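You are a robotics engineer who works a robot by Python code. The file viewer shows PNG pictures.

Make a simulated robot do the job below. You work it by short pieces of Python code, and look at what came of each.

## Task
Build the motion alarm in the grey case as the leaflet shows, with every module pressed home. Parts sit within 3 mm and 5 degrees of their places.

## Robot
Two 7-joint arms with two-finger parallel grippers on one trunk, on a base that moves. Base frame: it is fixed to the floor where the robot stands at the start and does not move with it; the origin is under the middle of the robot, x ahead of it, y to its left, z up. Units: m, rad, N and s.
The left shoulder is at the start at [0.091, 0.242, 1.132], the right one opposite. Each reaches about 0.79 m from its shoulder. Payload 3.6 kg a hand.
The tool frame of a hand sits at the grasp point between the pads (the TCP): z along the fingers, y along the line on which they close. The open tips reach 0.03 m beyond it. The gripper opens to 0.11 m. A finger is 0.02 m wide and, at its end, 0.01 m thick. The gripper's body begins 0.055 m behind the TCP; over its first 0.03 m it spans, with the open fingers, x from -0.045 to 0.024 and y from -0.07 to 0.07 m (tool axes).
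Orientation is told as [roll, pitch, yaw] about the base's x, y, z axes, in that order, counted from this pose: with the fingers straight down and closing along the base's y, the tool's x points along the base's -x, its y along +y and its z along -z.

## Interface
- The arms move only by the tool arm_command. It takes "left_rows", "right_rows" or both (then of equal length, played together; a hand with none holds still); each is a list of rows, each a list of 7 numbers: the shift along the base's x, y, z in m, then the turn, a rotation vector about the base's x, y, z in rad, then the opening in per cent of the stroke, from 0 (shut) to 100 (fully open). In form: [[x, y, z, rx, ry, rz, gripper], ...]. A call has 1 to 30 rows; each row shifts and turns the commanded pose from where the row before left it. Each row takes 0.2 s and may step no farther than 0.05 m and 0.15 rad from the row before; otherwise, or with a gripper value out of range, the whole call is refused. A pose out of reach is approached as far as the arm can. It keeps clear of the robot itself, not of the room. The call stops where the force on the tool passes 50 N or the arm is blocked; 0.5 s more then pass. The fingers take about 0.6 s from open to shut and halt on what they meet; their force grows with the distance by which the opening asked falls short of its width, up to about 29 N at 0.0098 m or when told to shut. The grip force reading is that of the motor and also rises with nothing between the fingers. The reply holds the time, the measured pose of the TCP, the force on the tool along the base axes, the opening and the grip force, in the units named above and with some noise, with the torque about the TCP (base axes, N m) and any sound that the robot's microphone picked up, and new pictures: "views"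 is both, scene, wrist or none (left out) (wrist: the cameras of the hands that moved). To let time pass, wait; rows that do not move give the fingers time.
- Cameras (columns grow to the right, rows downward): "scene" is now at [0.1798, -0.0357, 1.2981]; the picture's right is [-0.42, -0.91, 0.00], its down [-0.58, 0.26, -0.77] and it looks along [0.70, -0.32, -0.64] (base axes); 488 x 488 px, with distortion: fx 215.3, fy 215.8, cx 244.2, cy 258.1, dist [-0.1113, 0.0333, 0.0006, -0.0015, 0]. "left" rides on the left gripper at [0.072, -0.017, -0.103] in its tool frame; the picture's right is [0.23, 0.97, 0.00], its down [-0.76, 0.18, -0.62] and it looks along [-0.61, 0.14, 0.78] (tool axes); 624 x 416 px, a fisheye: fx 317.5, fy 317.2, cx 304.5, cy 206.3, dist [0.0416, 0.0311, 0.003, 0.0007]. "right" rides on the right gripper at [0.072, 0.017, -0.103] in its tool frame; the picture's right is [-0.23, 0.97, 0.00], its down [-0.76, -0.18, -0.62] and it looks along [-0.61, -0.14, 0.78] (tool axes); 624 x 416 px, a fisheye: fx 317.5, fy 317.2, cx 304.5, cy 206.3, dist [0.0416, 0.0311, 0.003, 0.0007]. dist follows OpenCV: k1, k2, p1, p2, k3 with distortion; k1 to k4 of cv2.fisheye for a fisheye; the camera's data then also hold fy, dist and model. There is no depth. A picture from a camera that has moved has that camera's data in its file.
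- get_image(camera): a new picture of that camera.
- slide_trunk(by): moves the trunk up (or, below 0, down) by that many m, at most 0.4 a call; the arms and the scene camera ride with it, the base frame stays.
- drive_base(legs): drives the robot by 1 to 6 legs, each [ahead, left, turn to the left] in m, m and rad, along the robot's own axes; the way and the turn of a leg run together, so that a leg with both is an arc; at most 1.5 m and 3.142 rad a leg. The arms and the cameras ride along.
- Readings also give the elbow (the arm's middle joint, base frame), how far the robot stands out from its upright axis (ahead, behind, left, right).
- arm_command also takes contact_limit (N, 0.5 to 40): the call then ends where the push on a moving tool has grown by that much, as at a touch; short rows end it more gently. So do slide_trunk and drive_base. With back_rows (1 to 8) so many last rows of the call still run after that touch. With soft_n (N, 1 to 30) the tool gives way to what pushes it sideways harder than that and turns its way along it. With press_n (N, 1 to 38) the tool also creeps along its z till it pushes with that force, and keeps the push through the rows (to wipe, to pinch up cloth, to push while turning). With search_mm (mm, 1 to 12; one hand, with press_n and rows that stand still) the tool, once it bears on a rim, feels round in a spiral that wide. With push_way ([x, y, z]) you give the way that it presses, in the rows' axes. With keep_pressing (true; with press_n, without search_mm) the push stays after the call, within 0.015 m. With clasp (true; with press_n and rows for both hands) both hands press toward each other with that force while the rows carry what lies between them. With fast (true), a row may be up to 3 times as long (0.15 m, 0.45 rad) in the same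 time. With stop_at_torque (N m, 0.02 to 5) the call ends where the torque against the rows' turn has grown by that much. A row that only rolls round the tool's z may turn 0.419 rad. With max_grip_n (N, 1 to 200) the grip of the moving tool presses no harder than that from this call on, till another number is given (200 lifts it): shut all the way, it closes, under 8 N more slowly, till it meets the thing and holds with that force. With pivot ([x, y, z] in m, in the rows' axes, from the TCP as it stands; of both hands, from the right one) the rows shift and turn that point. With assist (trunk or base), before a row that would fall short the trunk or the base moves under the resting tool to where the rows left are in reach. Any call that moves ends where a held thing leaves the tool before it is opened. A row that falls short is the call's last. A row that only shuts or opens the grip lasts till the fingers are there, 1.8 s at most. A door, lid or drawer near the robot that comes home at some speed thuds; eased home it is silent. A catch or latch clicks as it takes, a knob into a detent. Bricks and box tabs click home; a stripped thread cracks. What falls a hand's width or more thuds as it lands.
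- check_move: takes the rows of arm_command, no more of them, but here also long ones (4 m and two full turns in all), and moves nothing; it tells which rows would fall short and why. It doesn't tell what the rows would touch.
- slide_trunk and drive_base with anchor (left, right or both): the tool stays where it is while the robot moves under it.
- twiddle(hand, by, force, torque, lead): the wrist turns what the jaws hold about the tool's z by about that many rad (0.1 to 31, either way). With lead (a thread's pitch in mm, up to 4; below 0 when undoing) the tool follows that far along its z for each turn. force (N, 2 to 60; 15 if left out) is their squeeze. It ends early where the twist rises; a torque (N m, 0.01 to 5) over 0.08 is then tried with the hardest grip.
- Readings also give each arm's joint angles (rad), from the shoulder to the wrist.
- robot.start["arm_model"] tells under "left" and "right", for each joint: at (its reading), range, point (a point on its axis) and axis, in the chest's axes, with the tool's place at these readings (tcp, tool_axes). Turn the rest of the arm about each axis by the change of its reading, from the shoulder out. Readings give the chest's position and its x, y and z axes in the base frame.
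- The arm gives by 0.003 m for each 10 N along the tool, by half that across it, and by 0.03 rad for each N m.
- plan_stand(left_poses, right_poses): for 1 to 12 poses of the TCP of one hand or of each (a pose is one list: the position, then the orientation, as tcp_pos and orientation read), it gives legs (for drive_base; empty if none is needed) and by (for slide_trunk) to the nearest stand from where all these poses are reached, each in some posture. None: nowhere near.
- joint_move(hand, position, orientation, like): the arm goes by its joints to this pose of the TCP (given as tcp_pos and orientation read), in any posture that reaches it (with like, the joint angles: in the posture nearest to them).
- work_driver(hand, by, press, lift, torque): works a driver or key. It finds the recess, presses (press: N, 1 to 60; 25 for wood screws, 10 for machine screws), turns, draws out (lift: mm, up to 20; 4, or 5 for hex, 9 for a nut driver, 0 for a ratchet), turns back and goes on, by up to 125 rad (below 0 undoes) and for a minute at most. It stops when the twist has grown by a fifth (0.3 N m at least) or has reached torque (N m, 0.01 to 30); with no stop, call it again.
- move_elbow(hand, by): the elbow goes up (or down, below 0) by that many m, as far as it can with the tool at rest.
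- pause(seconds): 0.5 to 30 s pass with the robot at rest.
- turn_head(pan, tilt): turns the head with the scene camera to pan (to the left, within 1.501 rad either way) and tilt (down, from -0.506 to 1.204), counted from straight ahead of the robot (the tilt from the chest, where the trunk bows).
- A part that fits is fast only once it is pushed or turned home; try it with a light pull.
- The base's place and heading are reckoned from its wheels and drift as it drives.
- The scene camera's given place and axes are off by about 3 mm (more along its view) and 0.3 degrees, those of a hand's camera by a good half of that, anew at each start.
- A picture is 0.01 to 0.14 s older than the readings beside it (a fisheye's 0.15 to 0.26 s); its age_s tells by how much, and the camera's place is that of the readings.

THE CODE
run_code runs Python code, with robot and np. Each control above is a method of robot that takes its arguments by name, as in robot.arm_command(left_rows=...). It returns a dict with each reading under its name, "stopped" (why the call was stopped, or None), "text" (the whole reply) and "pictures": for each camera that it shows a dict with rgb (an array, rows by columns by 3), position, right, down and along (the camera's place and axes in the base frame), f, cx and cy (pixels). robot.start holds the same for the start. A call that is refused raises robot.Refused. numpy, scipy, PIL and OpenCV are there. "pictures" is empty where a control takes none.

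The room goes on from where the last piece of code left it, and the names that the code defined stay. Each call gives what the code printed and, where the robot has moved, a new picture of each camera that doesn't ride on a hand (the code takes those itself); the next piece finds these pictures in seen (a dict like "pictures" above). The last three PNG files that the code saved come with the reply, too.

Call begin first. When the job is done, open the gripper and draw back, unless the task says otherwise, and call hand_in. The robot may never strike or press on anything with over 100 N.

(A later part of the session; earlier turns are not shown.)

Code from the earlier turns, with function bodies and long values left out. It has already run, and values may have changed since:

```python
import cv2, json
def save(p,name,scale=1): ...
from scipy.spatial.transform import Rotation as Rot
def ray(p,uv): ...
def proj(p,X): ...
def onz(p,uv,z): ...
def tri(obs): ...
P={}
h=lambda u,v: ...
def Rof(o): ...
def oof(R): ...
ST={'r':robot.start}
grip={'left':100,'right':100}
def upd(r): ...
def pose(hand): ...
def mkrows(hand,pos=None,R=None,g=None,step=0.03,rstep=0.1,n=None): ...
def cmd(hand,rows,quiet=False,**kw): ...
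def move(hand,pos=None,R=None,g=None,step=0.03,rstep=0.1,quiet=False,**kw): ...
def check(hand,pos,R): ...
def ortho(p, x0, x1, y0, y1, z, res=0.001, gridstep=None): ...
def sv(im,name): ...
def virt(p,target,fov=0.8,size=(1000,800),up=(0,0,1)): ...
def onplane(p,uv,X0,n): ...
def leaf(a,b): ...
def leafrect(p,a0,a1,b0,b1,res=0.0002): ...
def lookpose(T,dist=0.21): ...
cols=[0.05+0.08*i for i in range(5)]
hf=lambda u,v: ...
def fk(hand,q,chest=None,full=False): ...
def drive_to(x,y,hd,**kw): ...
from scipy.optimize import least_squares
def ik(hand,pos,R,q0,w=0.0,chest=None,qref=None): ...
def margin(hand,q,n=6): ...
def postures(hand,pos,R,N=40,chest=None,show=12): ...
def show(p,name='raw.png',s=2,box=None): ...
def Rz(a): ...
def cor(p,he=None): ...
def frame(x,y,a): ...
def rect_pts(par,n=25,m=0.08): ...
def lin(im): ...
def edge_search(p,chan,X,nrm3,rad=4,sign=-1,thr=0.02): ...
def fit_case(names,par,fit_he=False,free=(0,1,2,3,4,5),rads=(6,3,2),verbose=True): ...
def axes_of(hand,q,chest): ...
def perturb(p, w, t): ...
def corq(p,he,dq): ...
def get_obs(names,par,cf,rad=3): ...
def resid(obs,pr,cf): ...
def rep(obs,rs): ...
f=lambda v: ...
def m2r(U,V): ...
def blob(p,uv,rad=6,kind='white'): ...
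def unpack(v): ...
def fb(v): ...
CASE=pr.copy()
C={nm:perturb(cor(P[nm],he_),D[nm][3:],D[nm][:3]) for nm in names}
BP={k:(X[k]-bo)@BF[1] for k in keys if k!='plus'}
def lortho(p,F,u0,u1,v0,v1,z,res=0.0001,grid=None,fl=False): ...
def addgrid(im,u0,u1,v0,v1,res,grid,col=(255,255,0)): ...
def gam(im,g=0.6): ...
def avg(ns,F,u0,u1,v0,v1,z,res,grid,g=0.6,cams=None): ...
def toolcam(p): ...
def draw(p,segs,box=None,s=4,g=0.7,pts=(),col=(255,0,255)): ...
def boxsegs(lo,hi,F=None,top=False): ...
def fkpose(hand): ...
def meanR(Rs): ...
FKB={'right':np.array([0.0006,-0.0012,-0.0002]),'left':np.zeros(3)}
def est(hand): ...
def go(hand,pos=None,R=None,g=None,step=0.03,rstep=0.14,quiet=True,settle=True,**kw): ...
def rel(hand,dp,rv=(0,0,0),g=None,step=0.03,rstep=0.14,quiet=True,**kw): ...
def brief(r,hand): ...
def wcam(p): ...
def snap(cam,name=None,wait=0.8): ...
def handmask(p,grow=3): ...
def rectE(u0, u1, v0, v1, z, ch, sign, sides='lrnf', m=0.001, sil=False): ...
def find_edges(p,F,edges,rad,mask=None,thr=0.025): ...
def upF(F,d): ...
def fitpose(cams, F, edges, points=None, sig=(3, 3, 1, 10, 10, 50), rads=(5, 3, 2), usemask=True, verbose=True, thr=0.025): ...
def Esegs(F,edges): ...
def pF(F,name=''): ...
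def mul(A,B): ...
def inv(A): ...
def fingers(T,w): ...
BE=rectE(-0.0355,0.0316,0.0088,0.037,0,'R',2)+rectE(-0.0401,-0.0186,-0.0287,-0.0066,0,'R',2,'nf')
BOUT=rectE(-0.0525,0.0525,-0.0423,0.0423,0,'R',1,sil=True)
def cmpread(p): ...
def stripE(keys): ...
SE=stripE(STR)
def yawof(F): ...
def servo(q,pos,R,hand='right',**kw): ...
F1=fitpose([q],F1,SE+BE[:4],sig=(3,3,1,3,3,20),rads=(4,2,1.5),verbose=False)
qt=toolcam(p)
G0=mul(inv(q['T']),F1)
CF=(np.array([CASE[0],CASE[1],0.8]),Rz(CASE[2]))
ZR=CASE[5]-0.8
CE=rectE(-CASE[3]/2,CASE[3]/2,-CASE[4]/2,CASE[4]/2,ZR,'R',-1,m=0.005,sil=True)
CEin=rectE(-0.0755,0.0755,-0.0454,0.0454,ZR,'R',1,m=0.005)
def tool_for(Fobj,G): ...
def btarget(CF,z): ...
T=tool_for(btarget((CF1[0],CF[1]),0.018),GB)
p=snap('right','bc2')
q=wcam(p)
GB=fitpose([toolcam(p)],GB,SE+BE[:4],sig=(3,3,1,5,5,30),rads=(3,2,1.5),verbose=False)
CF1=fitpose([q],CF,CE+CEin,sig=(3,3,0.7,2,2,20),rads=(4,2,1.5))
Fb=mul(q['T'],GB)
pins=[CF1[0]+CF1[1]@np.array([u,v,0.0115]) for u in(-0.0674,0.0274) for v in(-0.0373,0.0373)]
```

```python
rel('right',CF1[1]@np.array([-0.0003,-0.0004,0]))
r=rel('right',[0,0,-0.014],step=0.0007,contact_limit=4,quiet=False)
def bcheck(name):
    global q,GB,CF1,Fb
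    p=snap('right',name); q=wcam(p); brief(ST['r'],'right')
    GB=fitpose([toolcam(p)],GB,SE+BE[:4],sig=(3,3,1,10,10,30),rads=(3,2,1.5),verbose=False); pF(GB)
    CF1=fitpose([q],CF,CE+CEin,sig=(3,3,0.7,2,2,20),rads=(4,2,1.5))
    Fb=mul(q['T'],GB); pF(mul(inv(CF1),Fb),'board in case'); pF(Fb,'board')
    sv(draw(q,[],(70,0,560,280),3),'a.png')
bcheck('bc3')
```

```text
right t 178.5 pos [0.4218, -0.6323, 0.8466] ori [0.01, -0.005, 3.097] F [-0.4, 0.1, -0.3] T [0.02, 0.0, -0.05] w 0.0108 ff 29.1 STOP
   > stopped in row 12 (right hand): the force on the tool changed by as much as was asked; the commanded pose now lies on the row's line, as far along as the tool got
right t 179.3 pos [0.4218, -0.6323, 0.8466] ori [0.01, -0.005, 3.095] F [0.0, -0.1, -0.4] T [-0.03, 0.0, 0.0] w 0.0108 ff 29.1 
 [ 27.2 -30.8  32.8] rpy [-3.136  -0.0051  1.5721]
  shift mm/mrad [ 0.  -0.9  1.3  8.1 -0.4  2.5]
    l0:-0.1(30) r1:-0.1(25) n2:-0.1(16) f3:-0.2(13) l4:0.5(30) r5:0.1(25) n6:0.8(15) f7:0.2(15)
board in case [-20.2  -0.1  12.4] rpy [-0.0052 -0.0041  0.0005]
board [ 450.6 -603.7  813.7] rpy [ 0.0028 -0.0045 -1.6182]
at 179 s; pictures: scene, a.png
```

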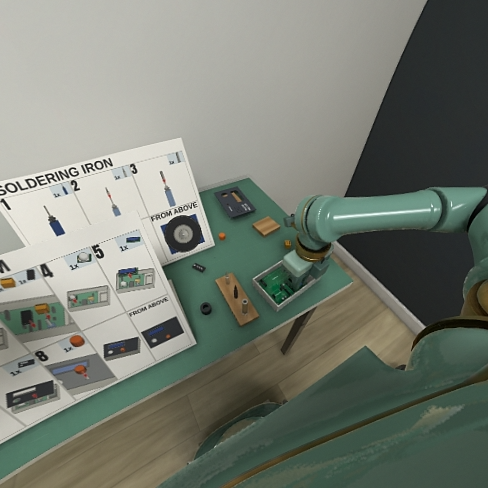

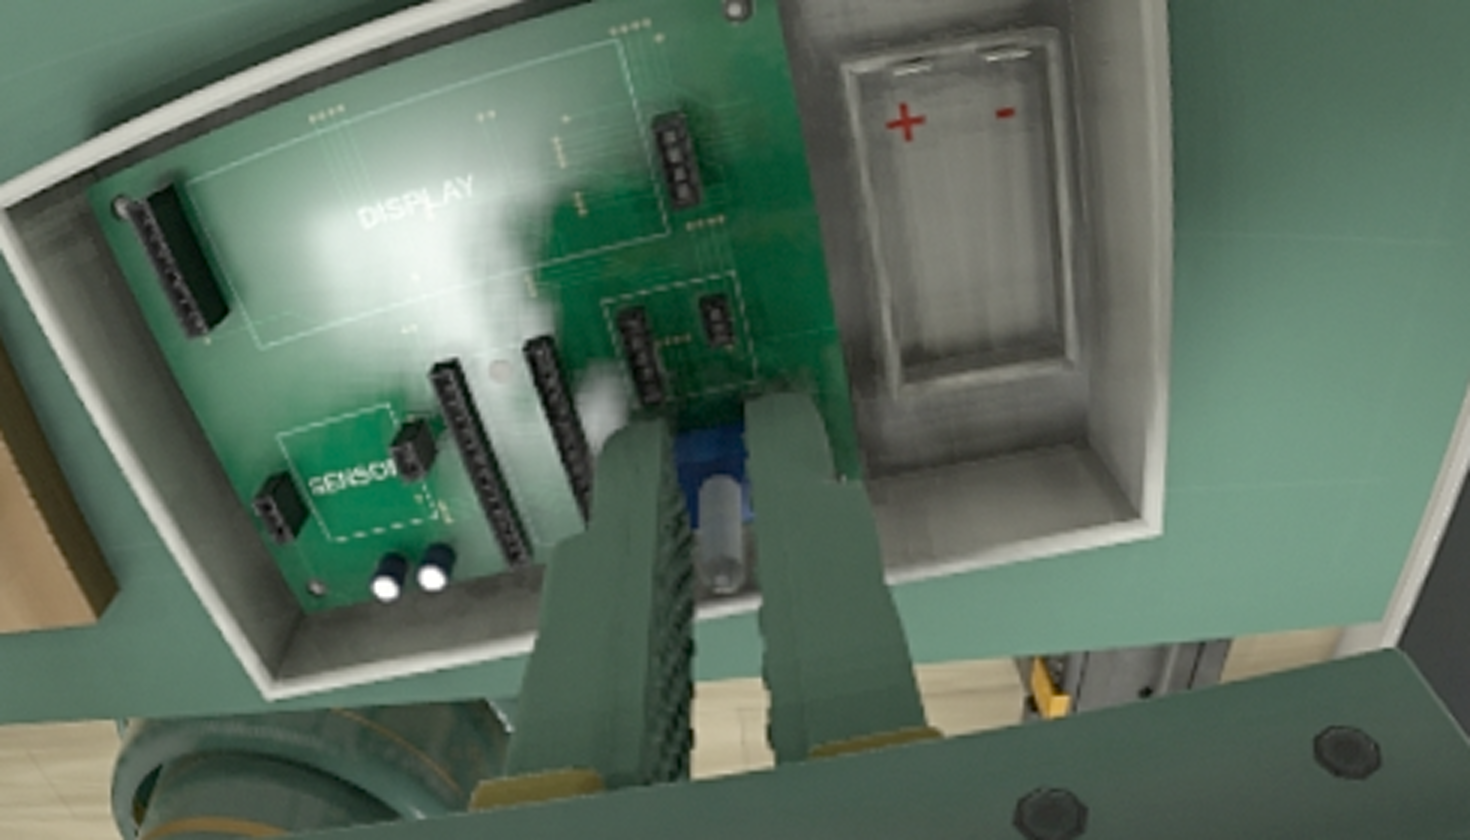

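```python
def steps(hand,d,n,fmax,wait=0.5):
    for i in range(n):
        r=cmd(hand,[[*d,0,0,0,grip[hand]]]+[[0,0,0,0,0,0,grip[hand]]]*3,quiet=True)
        F=np.array(r[hand+'_wrist_force']); t,Rt=fkpose(hand)
        extra=[l for l in r['text'].split('\n') if l.strip() and not l.startswith(('time','left_','right_','trunk travel','robot x','stands out','chest ','head pan','left joints allow','right joints allow'))]
        print(i,'fk',np.round((t+FKB[hand])*1000,1),'z',r[hand+'_tcp_pos'][2],'F',F,'T',r[hand+'_wrist_torque'],'w',r[hand+'_gripper_width'],extra)
        if r['stopped'] or np.linalg.norm(F)>fmax: break
    return r
r=steps('right',(0,0,-0.0008),12,12)
bcheck('bc4')
```

```text
0 fk [ 421.3 -634.3  846.2] z 0.8438 F [ 0.2  0.  -0.3] T [0.01, 0.02, -0.04] w 0.0108 []
1 fk [ 421.  -633.6  845.1] z 0.8449 F [-0.1 -0.1 -0.6] T [0.0, 0.03, -0.04] w 0.0108 []
2 fk [ 421.1 -633.8  843.8] z 0.8442 F [-0.4 -0.2  0.4] T [-0.03, 0.0, 0.01] w 0.0108 []
3 fk [ 421.7 -634.4  843.6] z 0.8426 F [ 0.2 -0.1 -0.2] T [-0.02, 0.0, -0.02] w 0.0108 []
4 fk [ 421.5 -634.1  842.9] z 0.8423 F [-0.5 -0.4  0.9] T [-0.04, 0.01, -0.02] w 0.0108 []
5 fk [ 420.8 -633.6  841.8] z 0.8402 F [1.  0.8 1.5] T [0.09, 0.01, 0.04] w 0.0108 []
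6 fk [ 420.9 -633.9  841.7] z 0.84 F [-0.1  0.   4.5] T [0.19, 0.0, 0.03] w 0.0108 []
7 fk [ 421.  -633.8  841.7] z 0.84 F [0.5 0.  1.8] T [0.13, 0.02, -0.03] w 0.0108 []
8 fk [ 421.2 -634.   841.6] z 0.8399 F [-0.7  0.2  7.3] T [0.17, 0.07, 0.0] w 0.0108 []
9 fk [ 422.3 -634.2  840.5] z 0.8399 F [1.3 2.1 9.7] T [0.17, 0.05, -0.02] w 0.0108 []
10 fk [ 422.2 -634.4  840.5] z 0.8399 F [1.  1.1 8.9] T [0.11, 0.04, -0.01] w 0.0108 []
11 fk [ 422.  -634.4  840.5] z 0.8399 F [-1.3 -0.1 12.3] T [0.1, 0.06, -0.01] w 0.0108 []
right t 190.8 pos [0.4219, -0.6338, 0.8399] ori [0.006, -0.001, 3.095] F [-2.1, -0.9, 12.1] T [0.09, 0.02, 0.0] w 0.0108 ff 29.1 
 [ 27.2 -30.9  32.8] rpy [-3.1393 -0.0082  1.5704]
  shift mm/mrad [ 1.3 -0.3  0.3  7.4 -0.3  3.5]
    l0:-0.2(30) r1:-0.2(25) n2:-0.1(16) f3:-0.2(13) l4:0.3(30) r5:0.5(26) n6:1.0(16) f7:0.1(15)
board in case [-20.9  -0.3   7.4] rpy [-0.0074  0.002  -0.0002]
board [ 451.  -604.2  807.7] rpy [-0.0001  0.0017 -1.6178]
at 191 s; pictures: scene, a.png
```

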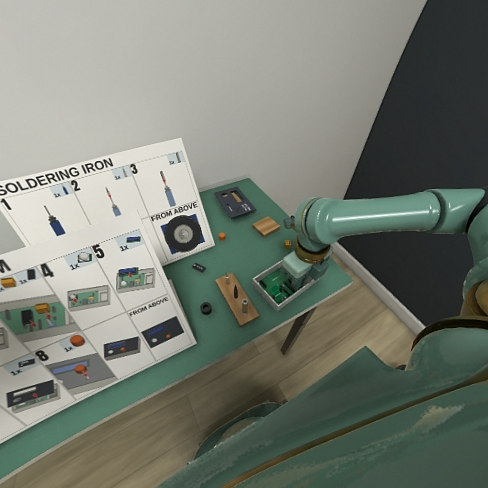

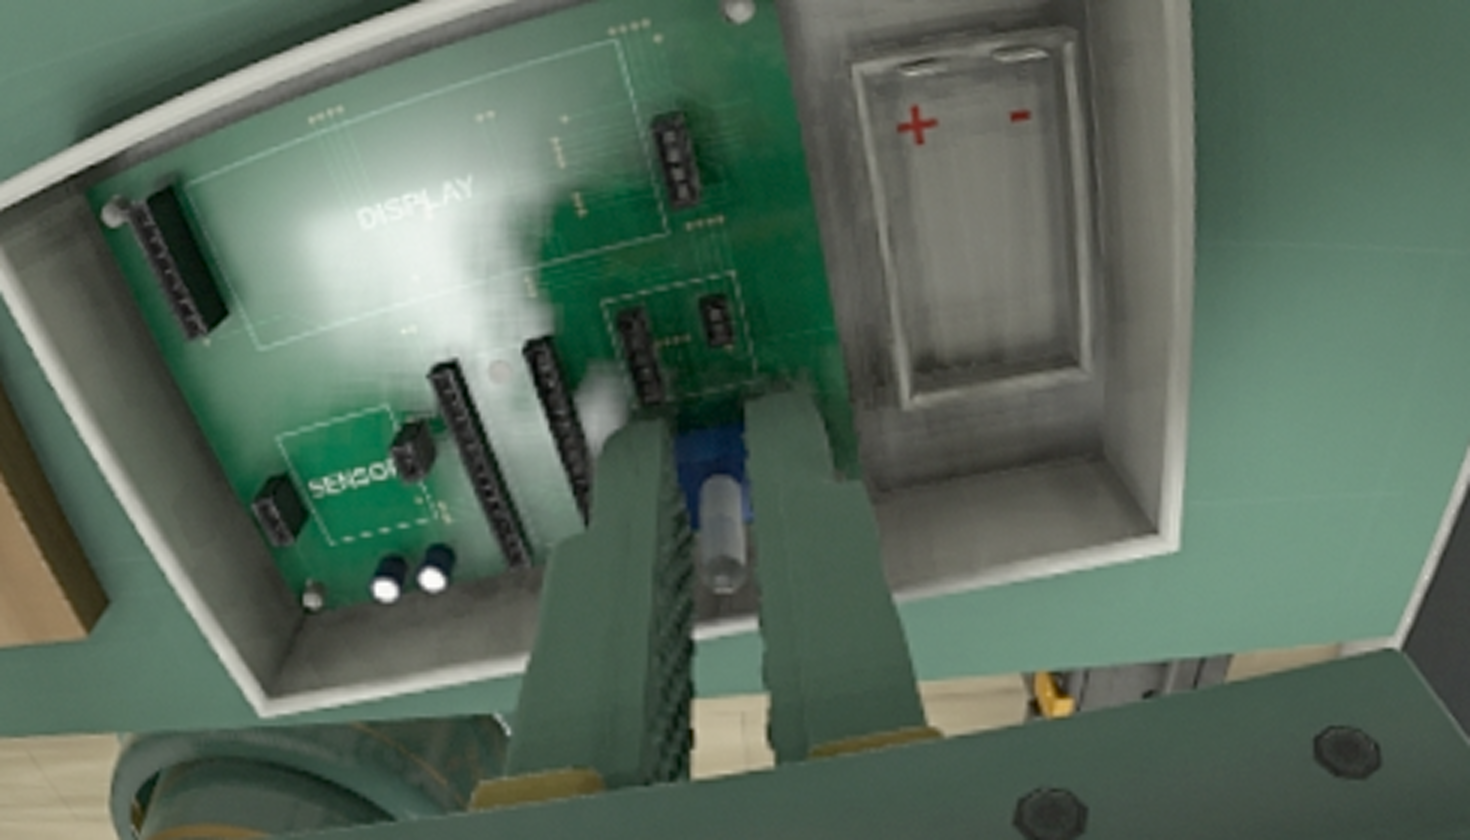

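```python
r=steps('right',(0,0,0.001),3,30)
r=cmd('right',[[0,0,0,0,0,0,13.5]])
r=rel('right',[0,0,0.04],step=0.008,quiet=False)
cmd('right',[[0,0,0,0,0,0,100]],quiet=True)
views=[(3.09,0.0,0.90,0.1),(1.52,0.0,0.915,0.1),(-0.05,0.0,0.90,0.1)]
ims=[];qs=[]
for i,(yaw,back,z,pitch) in enumerate(views):
    pos=np.array([0.45,-0.615,z])+Rz(yaw)@np.array([-back,-0.005,0])
    go('right',pos,Rof([0,pitch,yaw])); p=snap('right','bi%d'%i); qs.append(wcam(p)); ims.append(draw(qs[-1],[],(130,0,480,260),2))
sv(np.hstack(ims),'a.png')
for q in qs:
    CF1=fitpose([q],CF,CE+CEin,sig=(3,3,0.7,2,2,20),rads=(4,2,1.5),verbose=False)
    Fb=fitpose([q],btarget(CF1,0.0075),SE+BE,sig=(2,2,2,10,10,10),rads=(3,2,1.5),verbose=False)
    pF(CF1,'case'); pF(mul(inv(CF1),Fb),'  board in case')
```

```text
0 fk [ 422.1 -634.3  840.5] z 0.8399 F [-1.2  0.  12. ] T [0.1, 0.02, 0.01] w 0.0108 []
1 fk [ 422.5 -634.8  840.6] z 0.8399 F [-0.6 -0.5  6.9] T [0.06, 0.03, -0.04] w 0.0108 []
2 fk [ 422.5 -634.9  840.6] z 0.8399 F [-0.8 -0.4  6.2] T [0.08, 0.03, 0.01] w 0.0108 []
right t 194.6 pos [0.4223, -0.634, 0.8418] ori [0.01, -0.005, 3.094] F [-0.6, -0.5, 5.4] T [-0.08, 0.06, -0.05] w 0.015 ff 0.0 
right t 196.2 pos [0.4205, -0.6336, 0.878] ori [0.008, -0.004, 3.096] F [-1.2, 1.0, -0.1] T [0.0, -0.01, 0.0] w 0.015 ff 0.0 
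case [ 450.7 -625.6  799.9] rpy [ 0.0009  0.0001 -1.6009]
  board in case [-20.5  -0.    7.7] rpy [ 0.0017  0.0046 -0.0012]
case [ 451.4 -624.9  799.7] rpy [ 0.0001 -0.0002 -1.5993]
  board in case [-20.8   0.4   7.5] rpy [-0.0082  0.0031 -0.001 ]
case [ 451.3 -626.2  799.5] rpy [-0.0004 -0.0014 -1.5995]
  board in case [-20.2   0.5   8. ] rpy [-0.0103  0.0005 -0.0021]
at 208 s; pictures: scene
```

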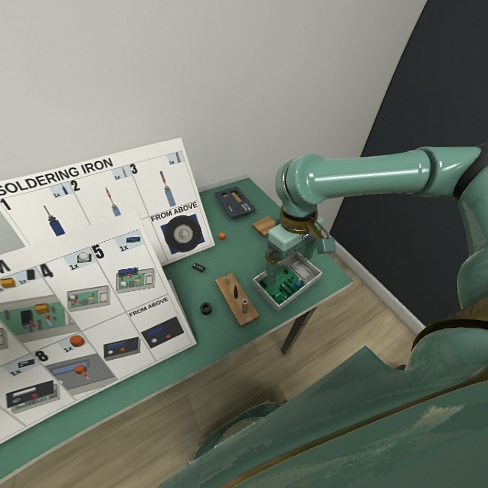

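View /workdir/runs/start0/a.png

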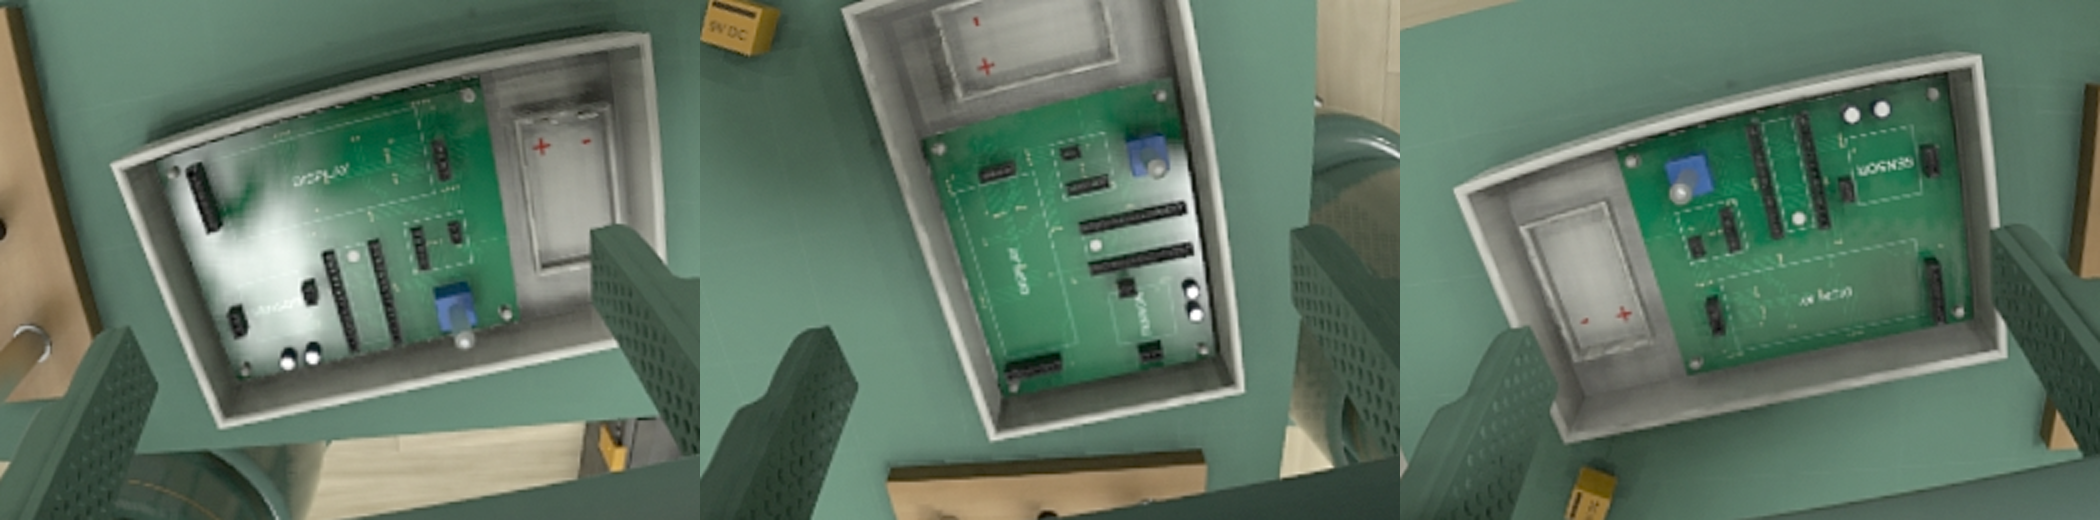

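```python
CF=(np.array([0.4511,-0.6256,0.8]),Rz(-1.600)); BIC=np.array([-0.0204,0.0002,0.0077])
def boardF(CF): return mul(CF,(BIC,np.eye(3)))
B=boardF(CF); cy=yawof(CF)+np.pi/2
cmd('right',[[0,0,0,0,0,0,0]],quiet=True)
tp=B[0]+B[1]@np.array([0,0.013,0.03])
go('right',tp+[0,0,0.035],Rof([0,0,cy]))
go('right',tp+[0,0,0.005])
r=rel('right',[0,0,-0.008],step=0.001,contact_limit=3,quiet=False)
r=steps('right',(0,0,-0.0012),10,22)
r=rel('right',[0,0,0.06],step=0.01,quiet=False)
```

```text
right t 212.9 pos [0.4643, -0.6054, 0.8377] ori [0.002, 0.002, -0.032] F [0.6, 0.2, 1.9] T [-0.02, 0.01, -0.03] w 0.0 ff 22.2 STOP
   > stopped in row 7 (right hand): the force on the tool changed by as much as was asked; the commanded pose now lies on the row's line, as far along as the tool got
0 fk [ 463.9 -606.4  838.6] z 0.8376 F [-1.5  0.5  3.6] T [-0.03, 0.02, 0.0] w 0.0 []
1 fk [ 463.5 -606.3  838.4] z 0.8376 F [-1.1 -0.6  6.8] T [-0.04, 0.02, -0.04] w 0.0 []
2 fk [ 464.6 -606.4  838.6] z 0.8375 F [-2.3  0.   9.3] T [-0.01, 0.07, -0.03] w 0.0 []
3 fk [ 464.6 -605.7  838.6] z 0.8375 F [-1.1 -1.  11.7] T [-0.02, 0.09, -0.02] w 0.0 []
4 fk [ 464.9 -606.1  838.6] z 0.8375 F [-2.2 -0.5 14.8] T [-0.03, 0.11, -0.03] w 0.0 []
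5 fk [ 465.3 -607.   838.8] z 0.8374 F [-3.  -1.9 19.4] T [-0.07, 0.14, -0.02] w 0.0 []
6 fk [ 464.9 -607.   838.3] z 0.8373 F [-0.9 -1.4 21.1] T [-0.08, 0.07, 0.01] w 0.0 []
7 fk [ 465.9 -606.9  838.8] z 0.8392 F [-4.1 -2.2 24. ] T [-0.02, 0.14, -0.02] w 0.0 []
right t 221.8 pos [0.464, -0.6047, 0.8901] ori [0.002, 0.0, -0.033] F [0.4, 0.4, -0.4] T [0.01, -0.02, 0.0] w 0.0 ff 22.5
at 222 s; pictures: scene
```

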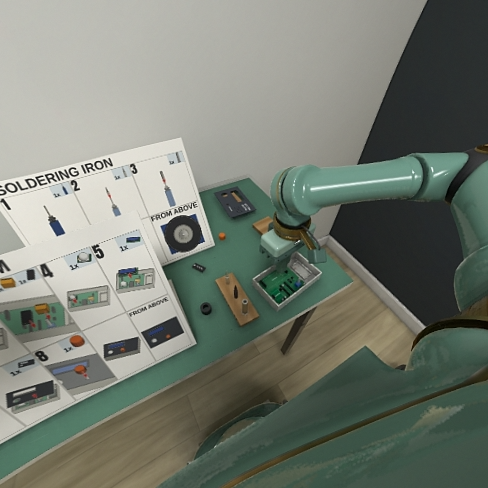

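```python
cmd('right',[[0,0,0,0,0,0,60]],quiet=True)
def survey(tag,c,views,half=45,s=6):
    qs=[];ims=[]
    for i,(yaw,back,z,pitch) in enumerate(views):
        pos=np.array([c[0],c[1],z])+Rz(yaw)@np.array([-back,0,0])
        r=go('right',pos,Rof([0,pitch,yaw]))
        if r['stopped']: break
        q=wcam(snap('right',tag+str(i))); C[tag+str(i)]=q; qs.append(q)
        ims.append(crop(q,c,half,s))
    return qs,ims
def crop(q,c,half=45,s=6,segs=(),pts=(),g=0.7):
    u=np.round(proj(q,np.array(c))).astype(int); u=np.clip(u,half,[624-half,416-half])
    im=draw(q,segs,(u[0]-half,u[1]-half,u[0]+half,u[1]+half),s,g,pts)
    cv2.putText(im,'%d,%d x%g'%(u[0]-half,u[1]-half,s),(3,14),0,0.5,(255,255,0),1); return im
def tile(ims,n=3):
    ims=list(ims)
    while len(ims)%n: ims.append(ims[0]*0)
    return np.vstack([np.hstack(ims[i:i+n]) for i in range(0,len(ims),n)])
rc=np.array([0.537,-0.719,0.81])
go('right',[0.52,-0.70,0.90])
qs,ims=survey('r',rc,[(-0.7,0.03,0.875,0),(0.85,0.03,0.875,0),(2.4,0.03,0.875,0),(3.9,0.03,0.875,0),(3.9,-0.01,0.87,0.2)])
sv(tile(ims),'a.png')
```

```text
at 241 s; pictures: scene, a.png
```

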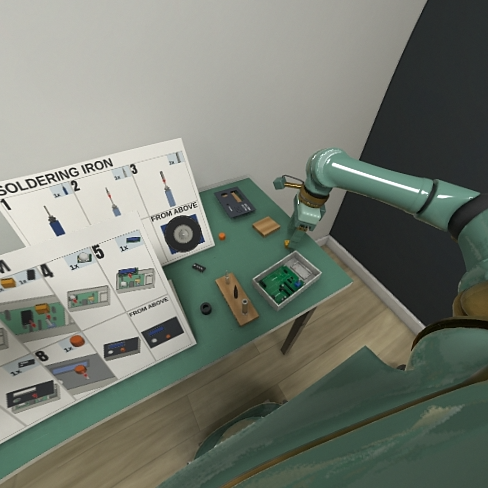

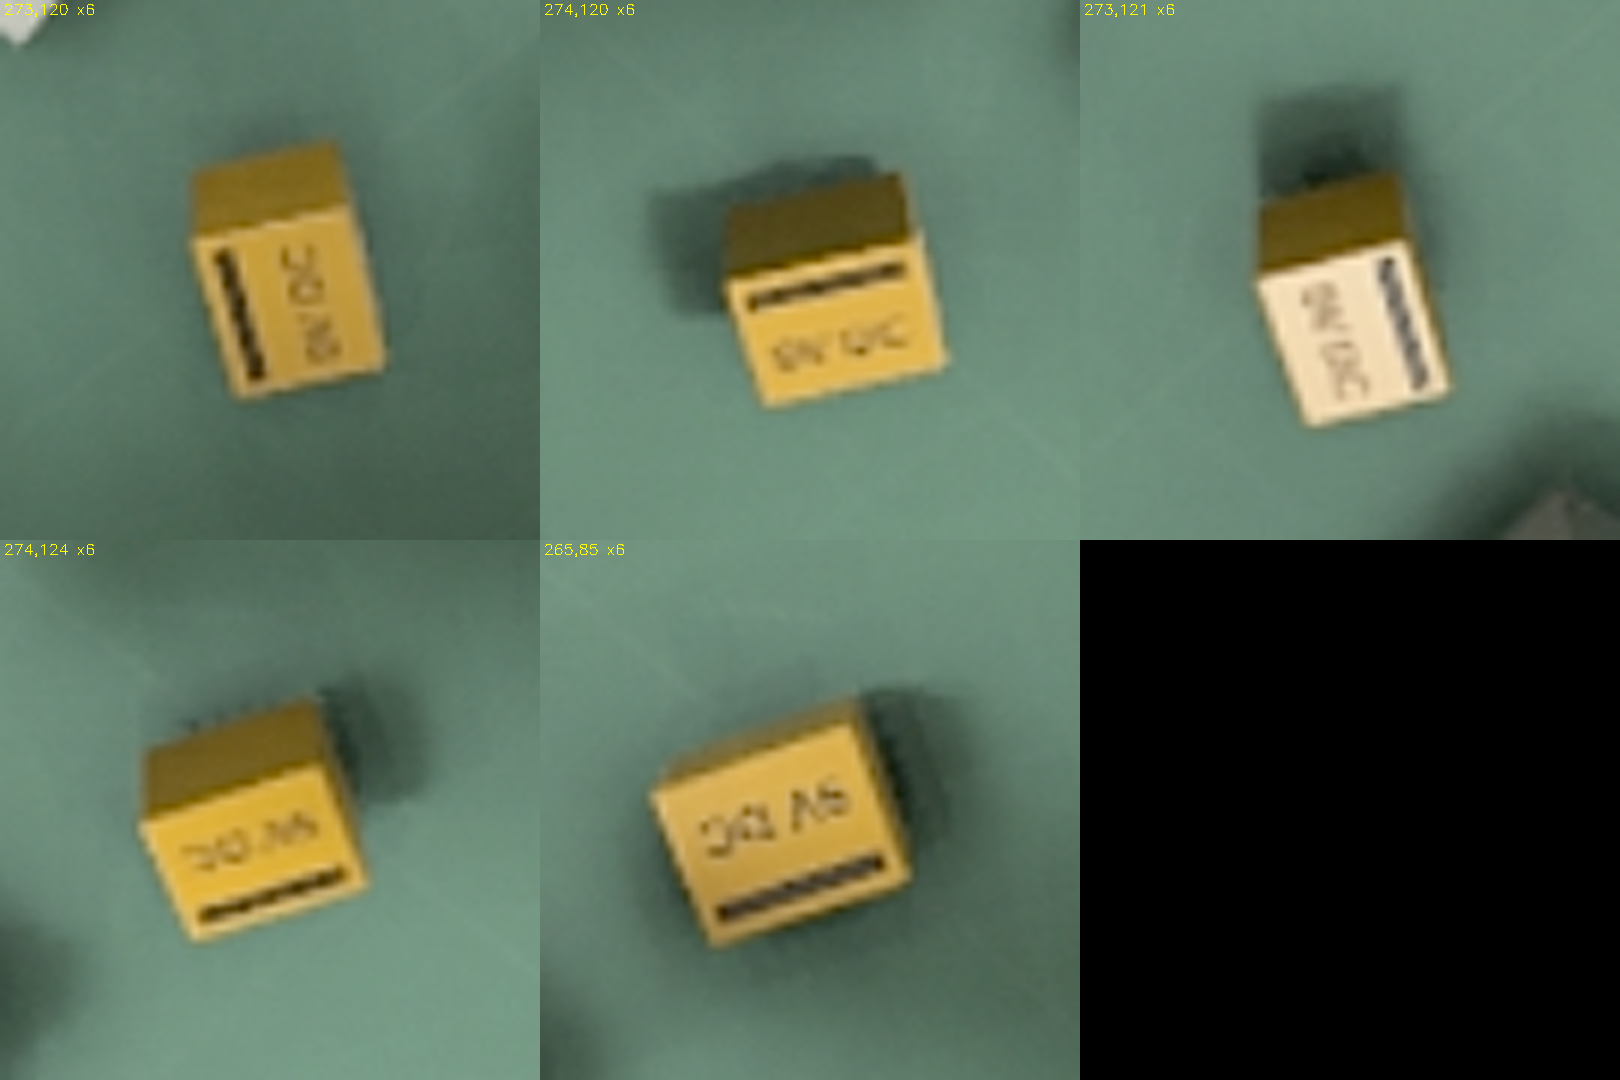

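```python
def cpx(q,c,U,V,half=45,s=6):
    u=np.round(proj(q,np.array(c))).astype(int); u=np.clip(u,half,[624-half,416-half]); n=2*half*s
    return np.array([(U%n+.5)/s-.5+u[0]-half,(V%n+.5)/s-.5+u[1]-half])
def multi(qs,c,picks,half=45,s=6,verbose=True):
    ks=sorted({k for d in picks for k in d}); ob=[{k:cpx(q,c,*v,half,s) for k,v in d.items()} for q,d in zip(qs,picks)]
    ks=[k for k in ks if sum(k in o for o in ob)>1]
    X0=np.array([tri([(q,o[k]) for q,o in zip(qs,ob) if k in o])[0] for k in ks])
    def f(v):
        Xs=v[:X0.size].reshape(-1,3); D=v[X0.size:].reshape(-1,6); out=[(D/np.r_[[0.0005]*3,[0.0012]*3]).ravel()]
        for q,o,d in zip(qs,ob,D):
            qq=perturb(q,d[3:],d[:3]); out+=[(proj(qq,Xs[i])-o[k])/0.3 for i,k in enumerate(ks) if k in o]
        return np.concatenate(out)
    s_=least_squares(f,np.r_[X0.ravel(),np.zeros(6*len(qs))],loss='soft_l1',x_scale=0.001)
    Xs=s_.x[:X0.size].reshape(-1,3); D=s_.x[X0.size:].reshape(-1,6)
    if verbose:
        for k,x in zip(ks,Xs): print(k,np.round(x*1000,1))
        print('rms px',np.sqrt(np.mean(s_.fun[D.size:]**2))*0.3, 'cam shifts',np.round(D[:,:3]*1000,1).tolist())
    return dict(zip(ks,Xs)),[perturb(q,d[3:],d[:3]) for q,d in zip(qs,D)]
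def rectframe(X,ks=('TL','TR','BR','BL')):
    TL,TR,BR,BL=[X[k] for k in ks]; o=(TL+TR+BR+BL)/4; du=(TR-TL+BR-BL)/2; dv=(TL-BL+TR-BR)/2
    w=du+np.array([dv[1],-dv[0],0]); F=(o,Rz(np.arctan2(w[1],w[0])))
    print('size',np.round(np.linalg.norm(du)*1000,1),np.round(np.linalg.norm(dv)*1000,1),'slope',du[2]/np.linalg.norm(du),dv[2]/np.linalg.norm(dv)); pF(F)
    print({k:np.round((x-o)@F[1]*1000,1).tolist() for k,x in X.items()}); return F
picks=[dict(TL=(238,402),TR=(191,242),BR=(348,204),BL=(387,368),TRb=(192,175),BRb=(336,141)),
dict(TL=(722,283),TR=(917,240),BR=(949,366),BL=(765,410),TLb=(728,208),TRb=(902,172)),
dict(TL=(1407,238),TR=(1452,393),BR=(1308,430),BL=(1255,277),TLb=(1397,172),BLb=(1260,208)),
dict(TL=(370,885),TR=(192,944),BR=(139,824),BL=(326,763),BRb=(146,752),BLb=(314,696)),
dict(TL=(912,879),TR=(715,949),BR=(650,797),BL=(854,718))]
XR,qr=multi(qs,rc,picks); RF=rectframe(XR)
sv(leafrect(P['top2'],cols[2]-0.04,cols[2]+0.04,0.15,0.27,0.0001),'a.png')
```

```text
BL [ 548.5 -716.9  819.2]
BLb [ 548.  -717.   804.8]
BR [ 533.3 -704.9  819.1]
BRb [ 533.6 -705.4  804.9]
TL [ 538.8 -728.9  819.1]
TLb [ 538.5 -728.4  804.4]
TR [ 523.9 -717.   819.3]
TRb [ 524.2 -717.   805.3]
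rms px 0.18842475114191692 cam shifts [[-0.6, -0.3, -0.1], [-0.0, 0.1, -0.1], [0.3, 0.2, 0.3], [-0.2, -0.0, 0.1], [0.5, 0.0, -0.1]]
size 19.2 15.4 slope 0.004504090576472796 0.004024025209002987
 [ 536.1 -716.9  819.2] rpy [0.     0.     2.4708]
{'BL': [-9.7, -7.7, -0.0], 'BLb': [-9.3, -7.3, -14.4], 'BR': [9.7, -7.7, -0.1], 'BRb': [9.1, -7.5, -14.3], 'TL': [-9.6, 7.7, -0.1], 'TLb': [-9.0, 7.6, -14.8], 'TR': [9.6, 7.7, 0.1], 'TRb': [9.3, 7.5, -13.9]}
at 241 s; pictures: a.png
```

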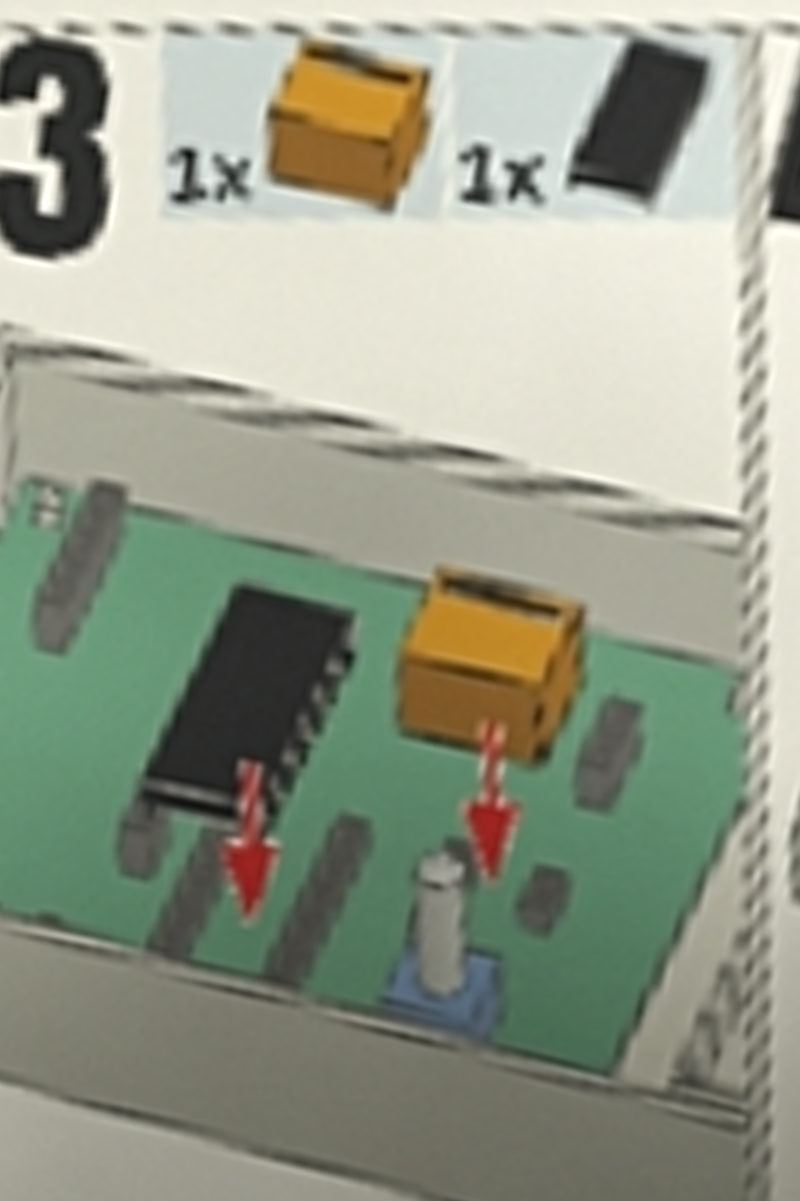

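```python
RE=rectE(-0.0095,0.0095,-0.0077,0.0077,0,'R',-1)+rectE(-0.0095,0.0095,-0.0077,0.0077,-0.015,'RB',-1,sil='vis')
RF=fitpose(qr,RF,RE,sig=(1,1,1,0,0,30),rads=(2,1.5)); pF(RF)
ry=yawof(RF)-np.pi/2
cmd('right',[[0,0,0,0,0,0,30]],quiet=True)
go('right',RF[0]+[0,0,0.05],Rof([0,0,2.4]))
go('right',RF[0]+[0,0,0.04],Rof([0,0,ry]))
q=wcam(snap('right')); RF1=fitpose([q],RF,RE,sig=(3,3,0.5,0,0,20),rads=(4,2,1.5)); im1=crop(q,RF[0],60,5,Esegs(RF1,RE))
r=servo(q,RF1[0]+[0,0,0.021],Rof([0,0,yawof(RF1)-np.pi/2]),step=0.003,contact_limit=3,quiet=False)
q=wcam(snap('right')); RF1=fitpose([q],RF1,RE,sig=(3,3,0.5,0,0,20),rads=(4,2,1.5)); im2=crop(q,RF[0],60,5,Esegs(RF1,RE))
GR0=mul(inv(q['T']),RF1); pF(GR0,'relay in tool')
sv(tile([im1,im2],2),'a.png')
```

```text
shift mm/mrad [ 0.2 -0.   0.1  0.   0.  -6.1]
    l0:0.0(7) r1:-0.0(7) n2:-0.3(8) f3:-0.1(8) r5:0.8(7) n6:0.8(7)
    l0:-0.2(6) r1:-0.2(6) n2:0.4(9) f3:-0.1(9) r5:0.5(6) f7:0.6(9)
    l0:-0.2(7) r1:0.8(7) n2:0.2(7) f3:0.4(8) l4:0.1(7) f7:1.2(7)
    l0:0.4(6) r1:-0.1(6) n2:-0.1(9) f3:-0.0(9) l4:1.0(6) n6:0.6(8)
    l0:0.3(8) r1:0.1(8) n2:0.0(10) f3:0.2(10) l4:1.3(7) n6:0.3(9)
 [ 536.  -716.8  819.2] rpy [0.     0.     2.4647]
  shift mm/mrad [-0.3 -0.5 -0.1  0.   0.   0.5]
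    l0:-0.1(7) r1:-1.1(7) n2:0.1(10) f3:-0.3(11) r5:0.5(7) f7:0.4(10)
  servo [  0.9   0.1 -19.5] [ 1.1  2.1 -1.7]
right t 250.9 pos [0.5365, -0.7161, 0.8396] ori [-0.003, 0.0, 0.896] F [-0.9, 0.1, 0.2] T [0.02, 0.0, 0.02] w 0.0333 ff 0.1 
  shift mm/mrad [ 0.2 -0.7 -0.1  0.   0.  -8.5]
    l0:-0.1(8) r1:-1.2(7) n2:-0.0(11) f3:-0.6(12) r5:0.4(8) f7:0.3(11)
relay in tool [-0.9  0.3 21.1] rpy [-3.141  0.002  1.58 ]
at 252 s; pictures: scene, a.png
```

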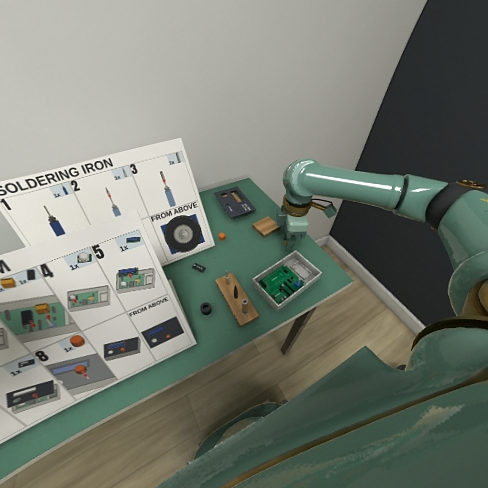

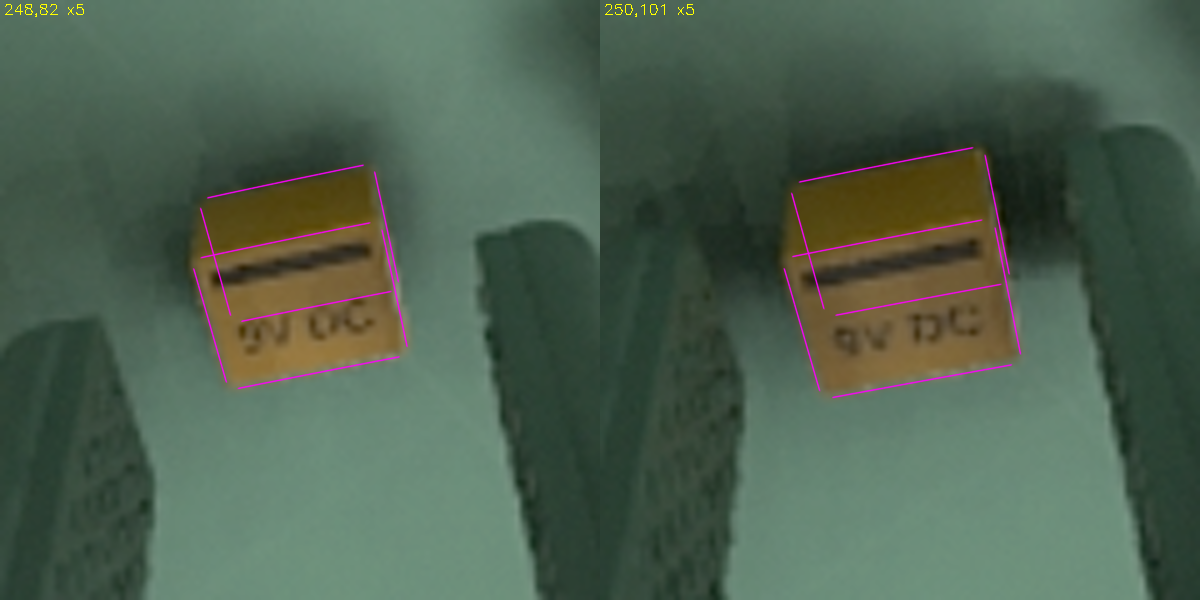

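```python
r=cmd('right',[[0,0,0,0,0,0,0]])
r=rel('right',[0,0,0.06],step=0.01,quiet=False)
p=snap('right','rl'); qt=toolcam(p)
RE2=[e_ for e_ in RE if e_['name'] in 'nf']
GR0=(GR0[0]*[1,0,1],Rot.from_euler('xyz',[np.pi,0,np.pi/2]).as_matrix())
GR=fitpose([qt],GR0,RE2,sig=(0.1,2,0.5,20,0,5),rads=(3,2,1.5),usemask=False); pF(GR)
im1=crop(qt,GR[0],50,6,Esegs(GR,RE))
RELT=np.array([0.02915,-0.00805,0.0192])
def tgt(B,loc,dz=0,yaw=0): return mul(B,(np.array(loc)+[0,0,dz],Rz(yaw)))
B=boardF(CF)
T=tool_for(tgt(B,RELT,0.05),GR); go('right',T[0],T[1])
T=tool_for(tgt(B,RELT,0.015),GR); go('right',T[0],T[1],step=0.005)
def loc_board(q,B,edges=None,v=False):
    # case rim and board together, as one rigid body in board axes
    ce=[dict(e_,a=e_['a']-BIC,b=e_['b']-BIC) for e_ in CE+CEin]
    F=fitpose([q],B,ce,sig=(4,4,0.7,2,2,30),rads=(5,2),verbose=False)
    return fitpose([q],F,(SE+BE) if edges is None else edges,sig=(1,1,0.7,2,2,8),rads=(2.5,1.5),verbose=v)
q=wcam(snap('right','r1')); B1=loc_board(q,B,v=True); pF(B1,'board')
pF(mul(inv(tgt(B1,RELT)),mul(q['T'],GR)),'relay off')
sv(draw(q,Esegs(B1,SE+BE),(100,0,500,260),4),'a.png'); sv(im1,'b.png')
```

```text
right t 252.4 pos [0.5363, -0.7159, 0.8397] ori [-0.003, 0.0, 0.896] F [0.1, 0.8, -0.4] T [0.03, -0.01, 0.0] w 0.0179 ff 28.8 
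right t 254.1 pos [0.5367, -0.7158, 0.9007] ori [-0.003, 0.0, 0.896] F [0.3, -0.7, -0.3] T [-0.02, -0.01, 0.02] w 0.0179 ff 28.9 
  shift mm/mrad [-0.  -0.4  0.  -0.4  0.  -0.1]
    f3:0.0(11)
 [-1.3 -0.  21.1] rpy [3.1411 0.     1.5709]
  shift mm/mrad [-0.2 -0.4 -0.3 -0.1 -0.2 -0.3]
    chipLl0:0.1(8) chipLr5:0.1(9) chipLf7:0.1(2) chipRl8:0.3(1) chipRr13:-0.3(2) chipRf15:0.1(2) rel5l16:0.2(3) rel5r21:0.6(4) rel5f23:0.1(2) rel2l24:0.6(1) rel2r29:-0.5(1) rel2f31:0.1(2) d8l32:0.2(12) d8n34:0.8(2) d8r37:0.1(11) d8f39:-0.7(2) d4l40:-0.9(5) d4n42:0.3(1) d4r45:-0.2(3) d4f47:-0.6(1) s3l48:1.1(3) s3n50:1.1(2) s3r53:0.2(3) s3f55:0.4(2) s2l56:0.1(2) s2n58:-0.2(1) s2r61:0.3(2) s2f63:0.2(2) l64:0.0(3) r65:0.1(14) n66:-0.0(20) f67:0.0(12) n68:0.0(7) f69:-0.1(10)
board [ 451.7 -604.1  807.6] rpy [ 0.0033 -0.0002 -1.6025]
relay off [ 0.5  0.8 14.3] rpy [-0.0043 -0.002  -0.0014]
at 262 s; pictures: scene, a.png, b.png
```

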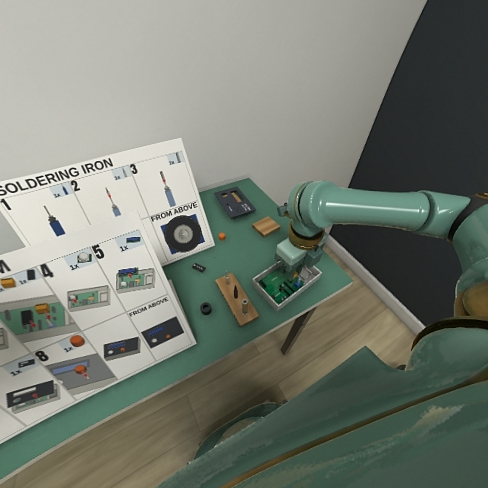

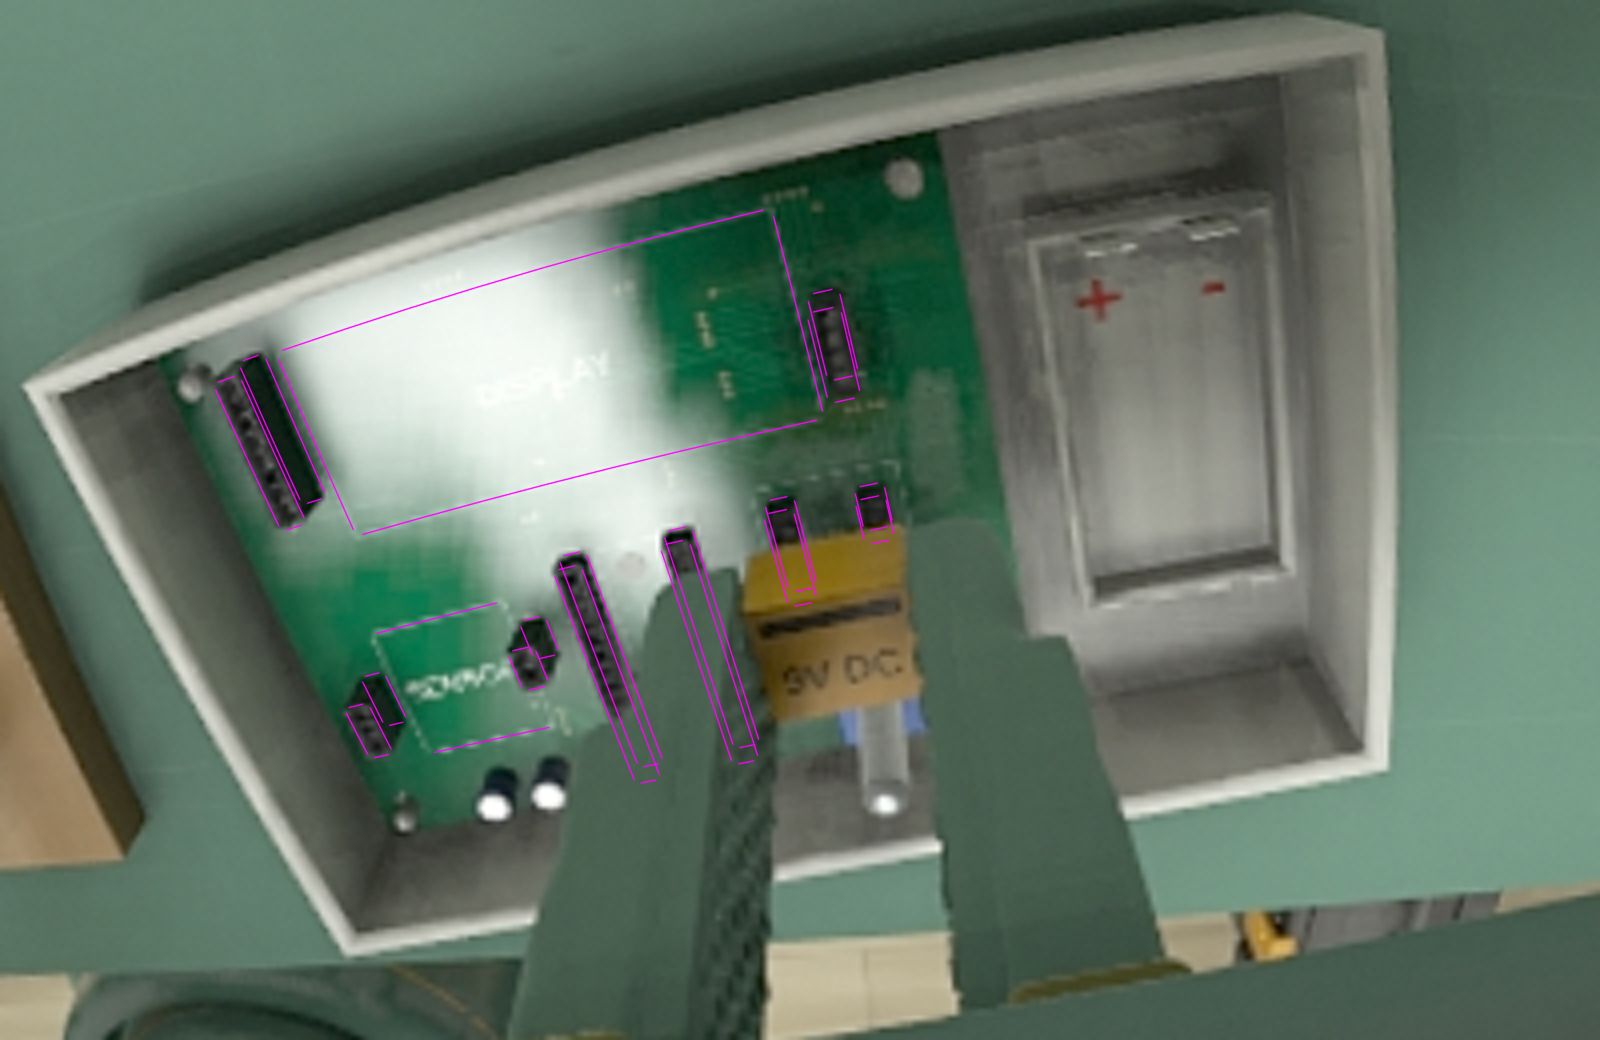

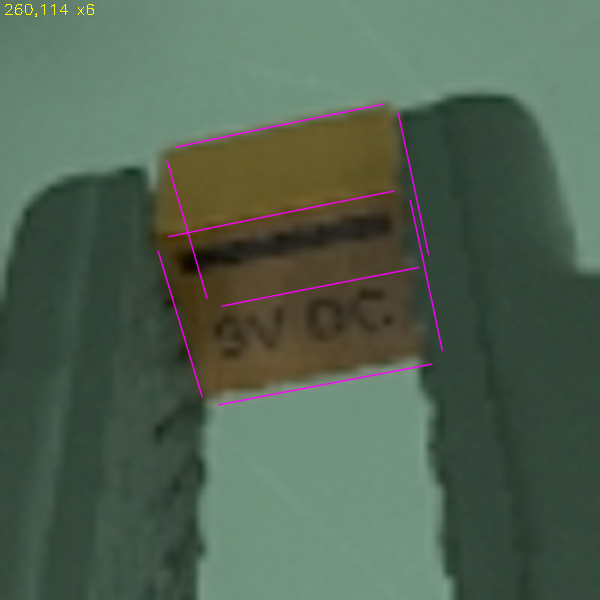

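```python
a=np.mean([lortho(x,RF,-0.014,0.014,-0.012,0.012,0,0.00005) for x in qr],0); sv(addgrid(a,-0.014,0.014,-0.012,0.012,0.00005,0.002,(0,0,255)),'a.png')
RE3=rectE(-0.0095,0.0095,-0.0077,0.0077,0,'RG',-1,'n',m=0.002)+rectE(-0.0095,0.0095,-0.0077,0.0077,-0.015,'RG',-1,'f',m=0.002)
fitpose([qr[1]],RF,RE3,sig=(0.01,0.01,0.01,0,0,0),rads=(2,))
qt=toolcam(P['r1'])
GR=fitpose([qt],GR0,RE3,sig=(0.1,2,0.5,20,0,5),rads=(3,2,1.5),usemask=False); pF(GR)
a=lortho(qt,GR,-0.014,0.014,-0.012,0.012,0,0.00005); sv(addgrid(gam(a),-0.014,0.014,-0.012,0.012,0.00005,0.002,(0,0,255)),'b.png')
```

```text
shift mm/mrad [-0. -0. -0.  0.  0.  0.]
    n0:0.3(8) f1:0.4(7)
  shift mm/mrad [ -0.   -0.1  -0.1 -14.    0.    0.2]
    n0:0.1(10) f1:0.1(10)
 [-1.  -0.  21.2] rpy [ 3.1276 -0.      1.5706]
at 262 s; pictures: a.png, b.png
```

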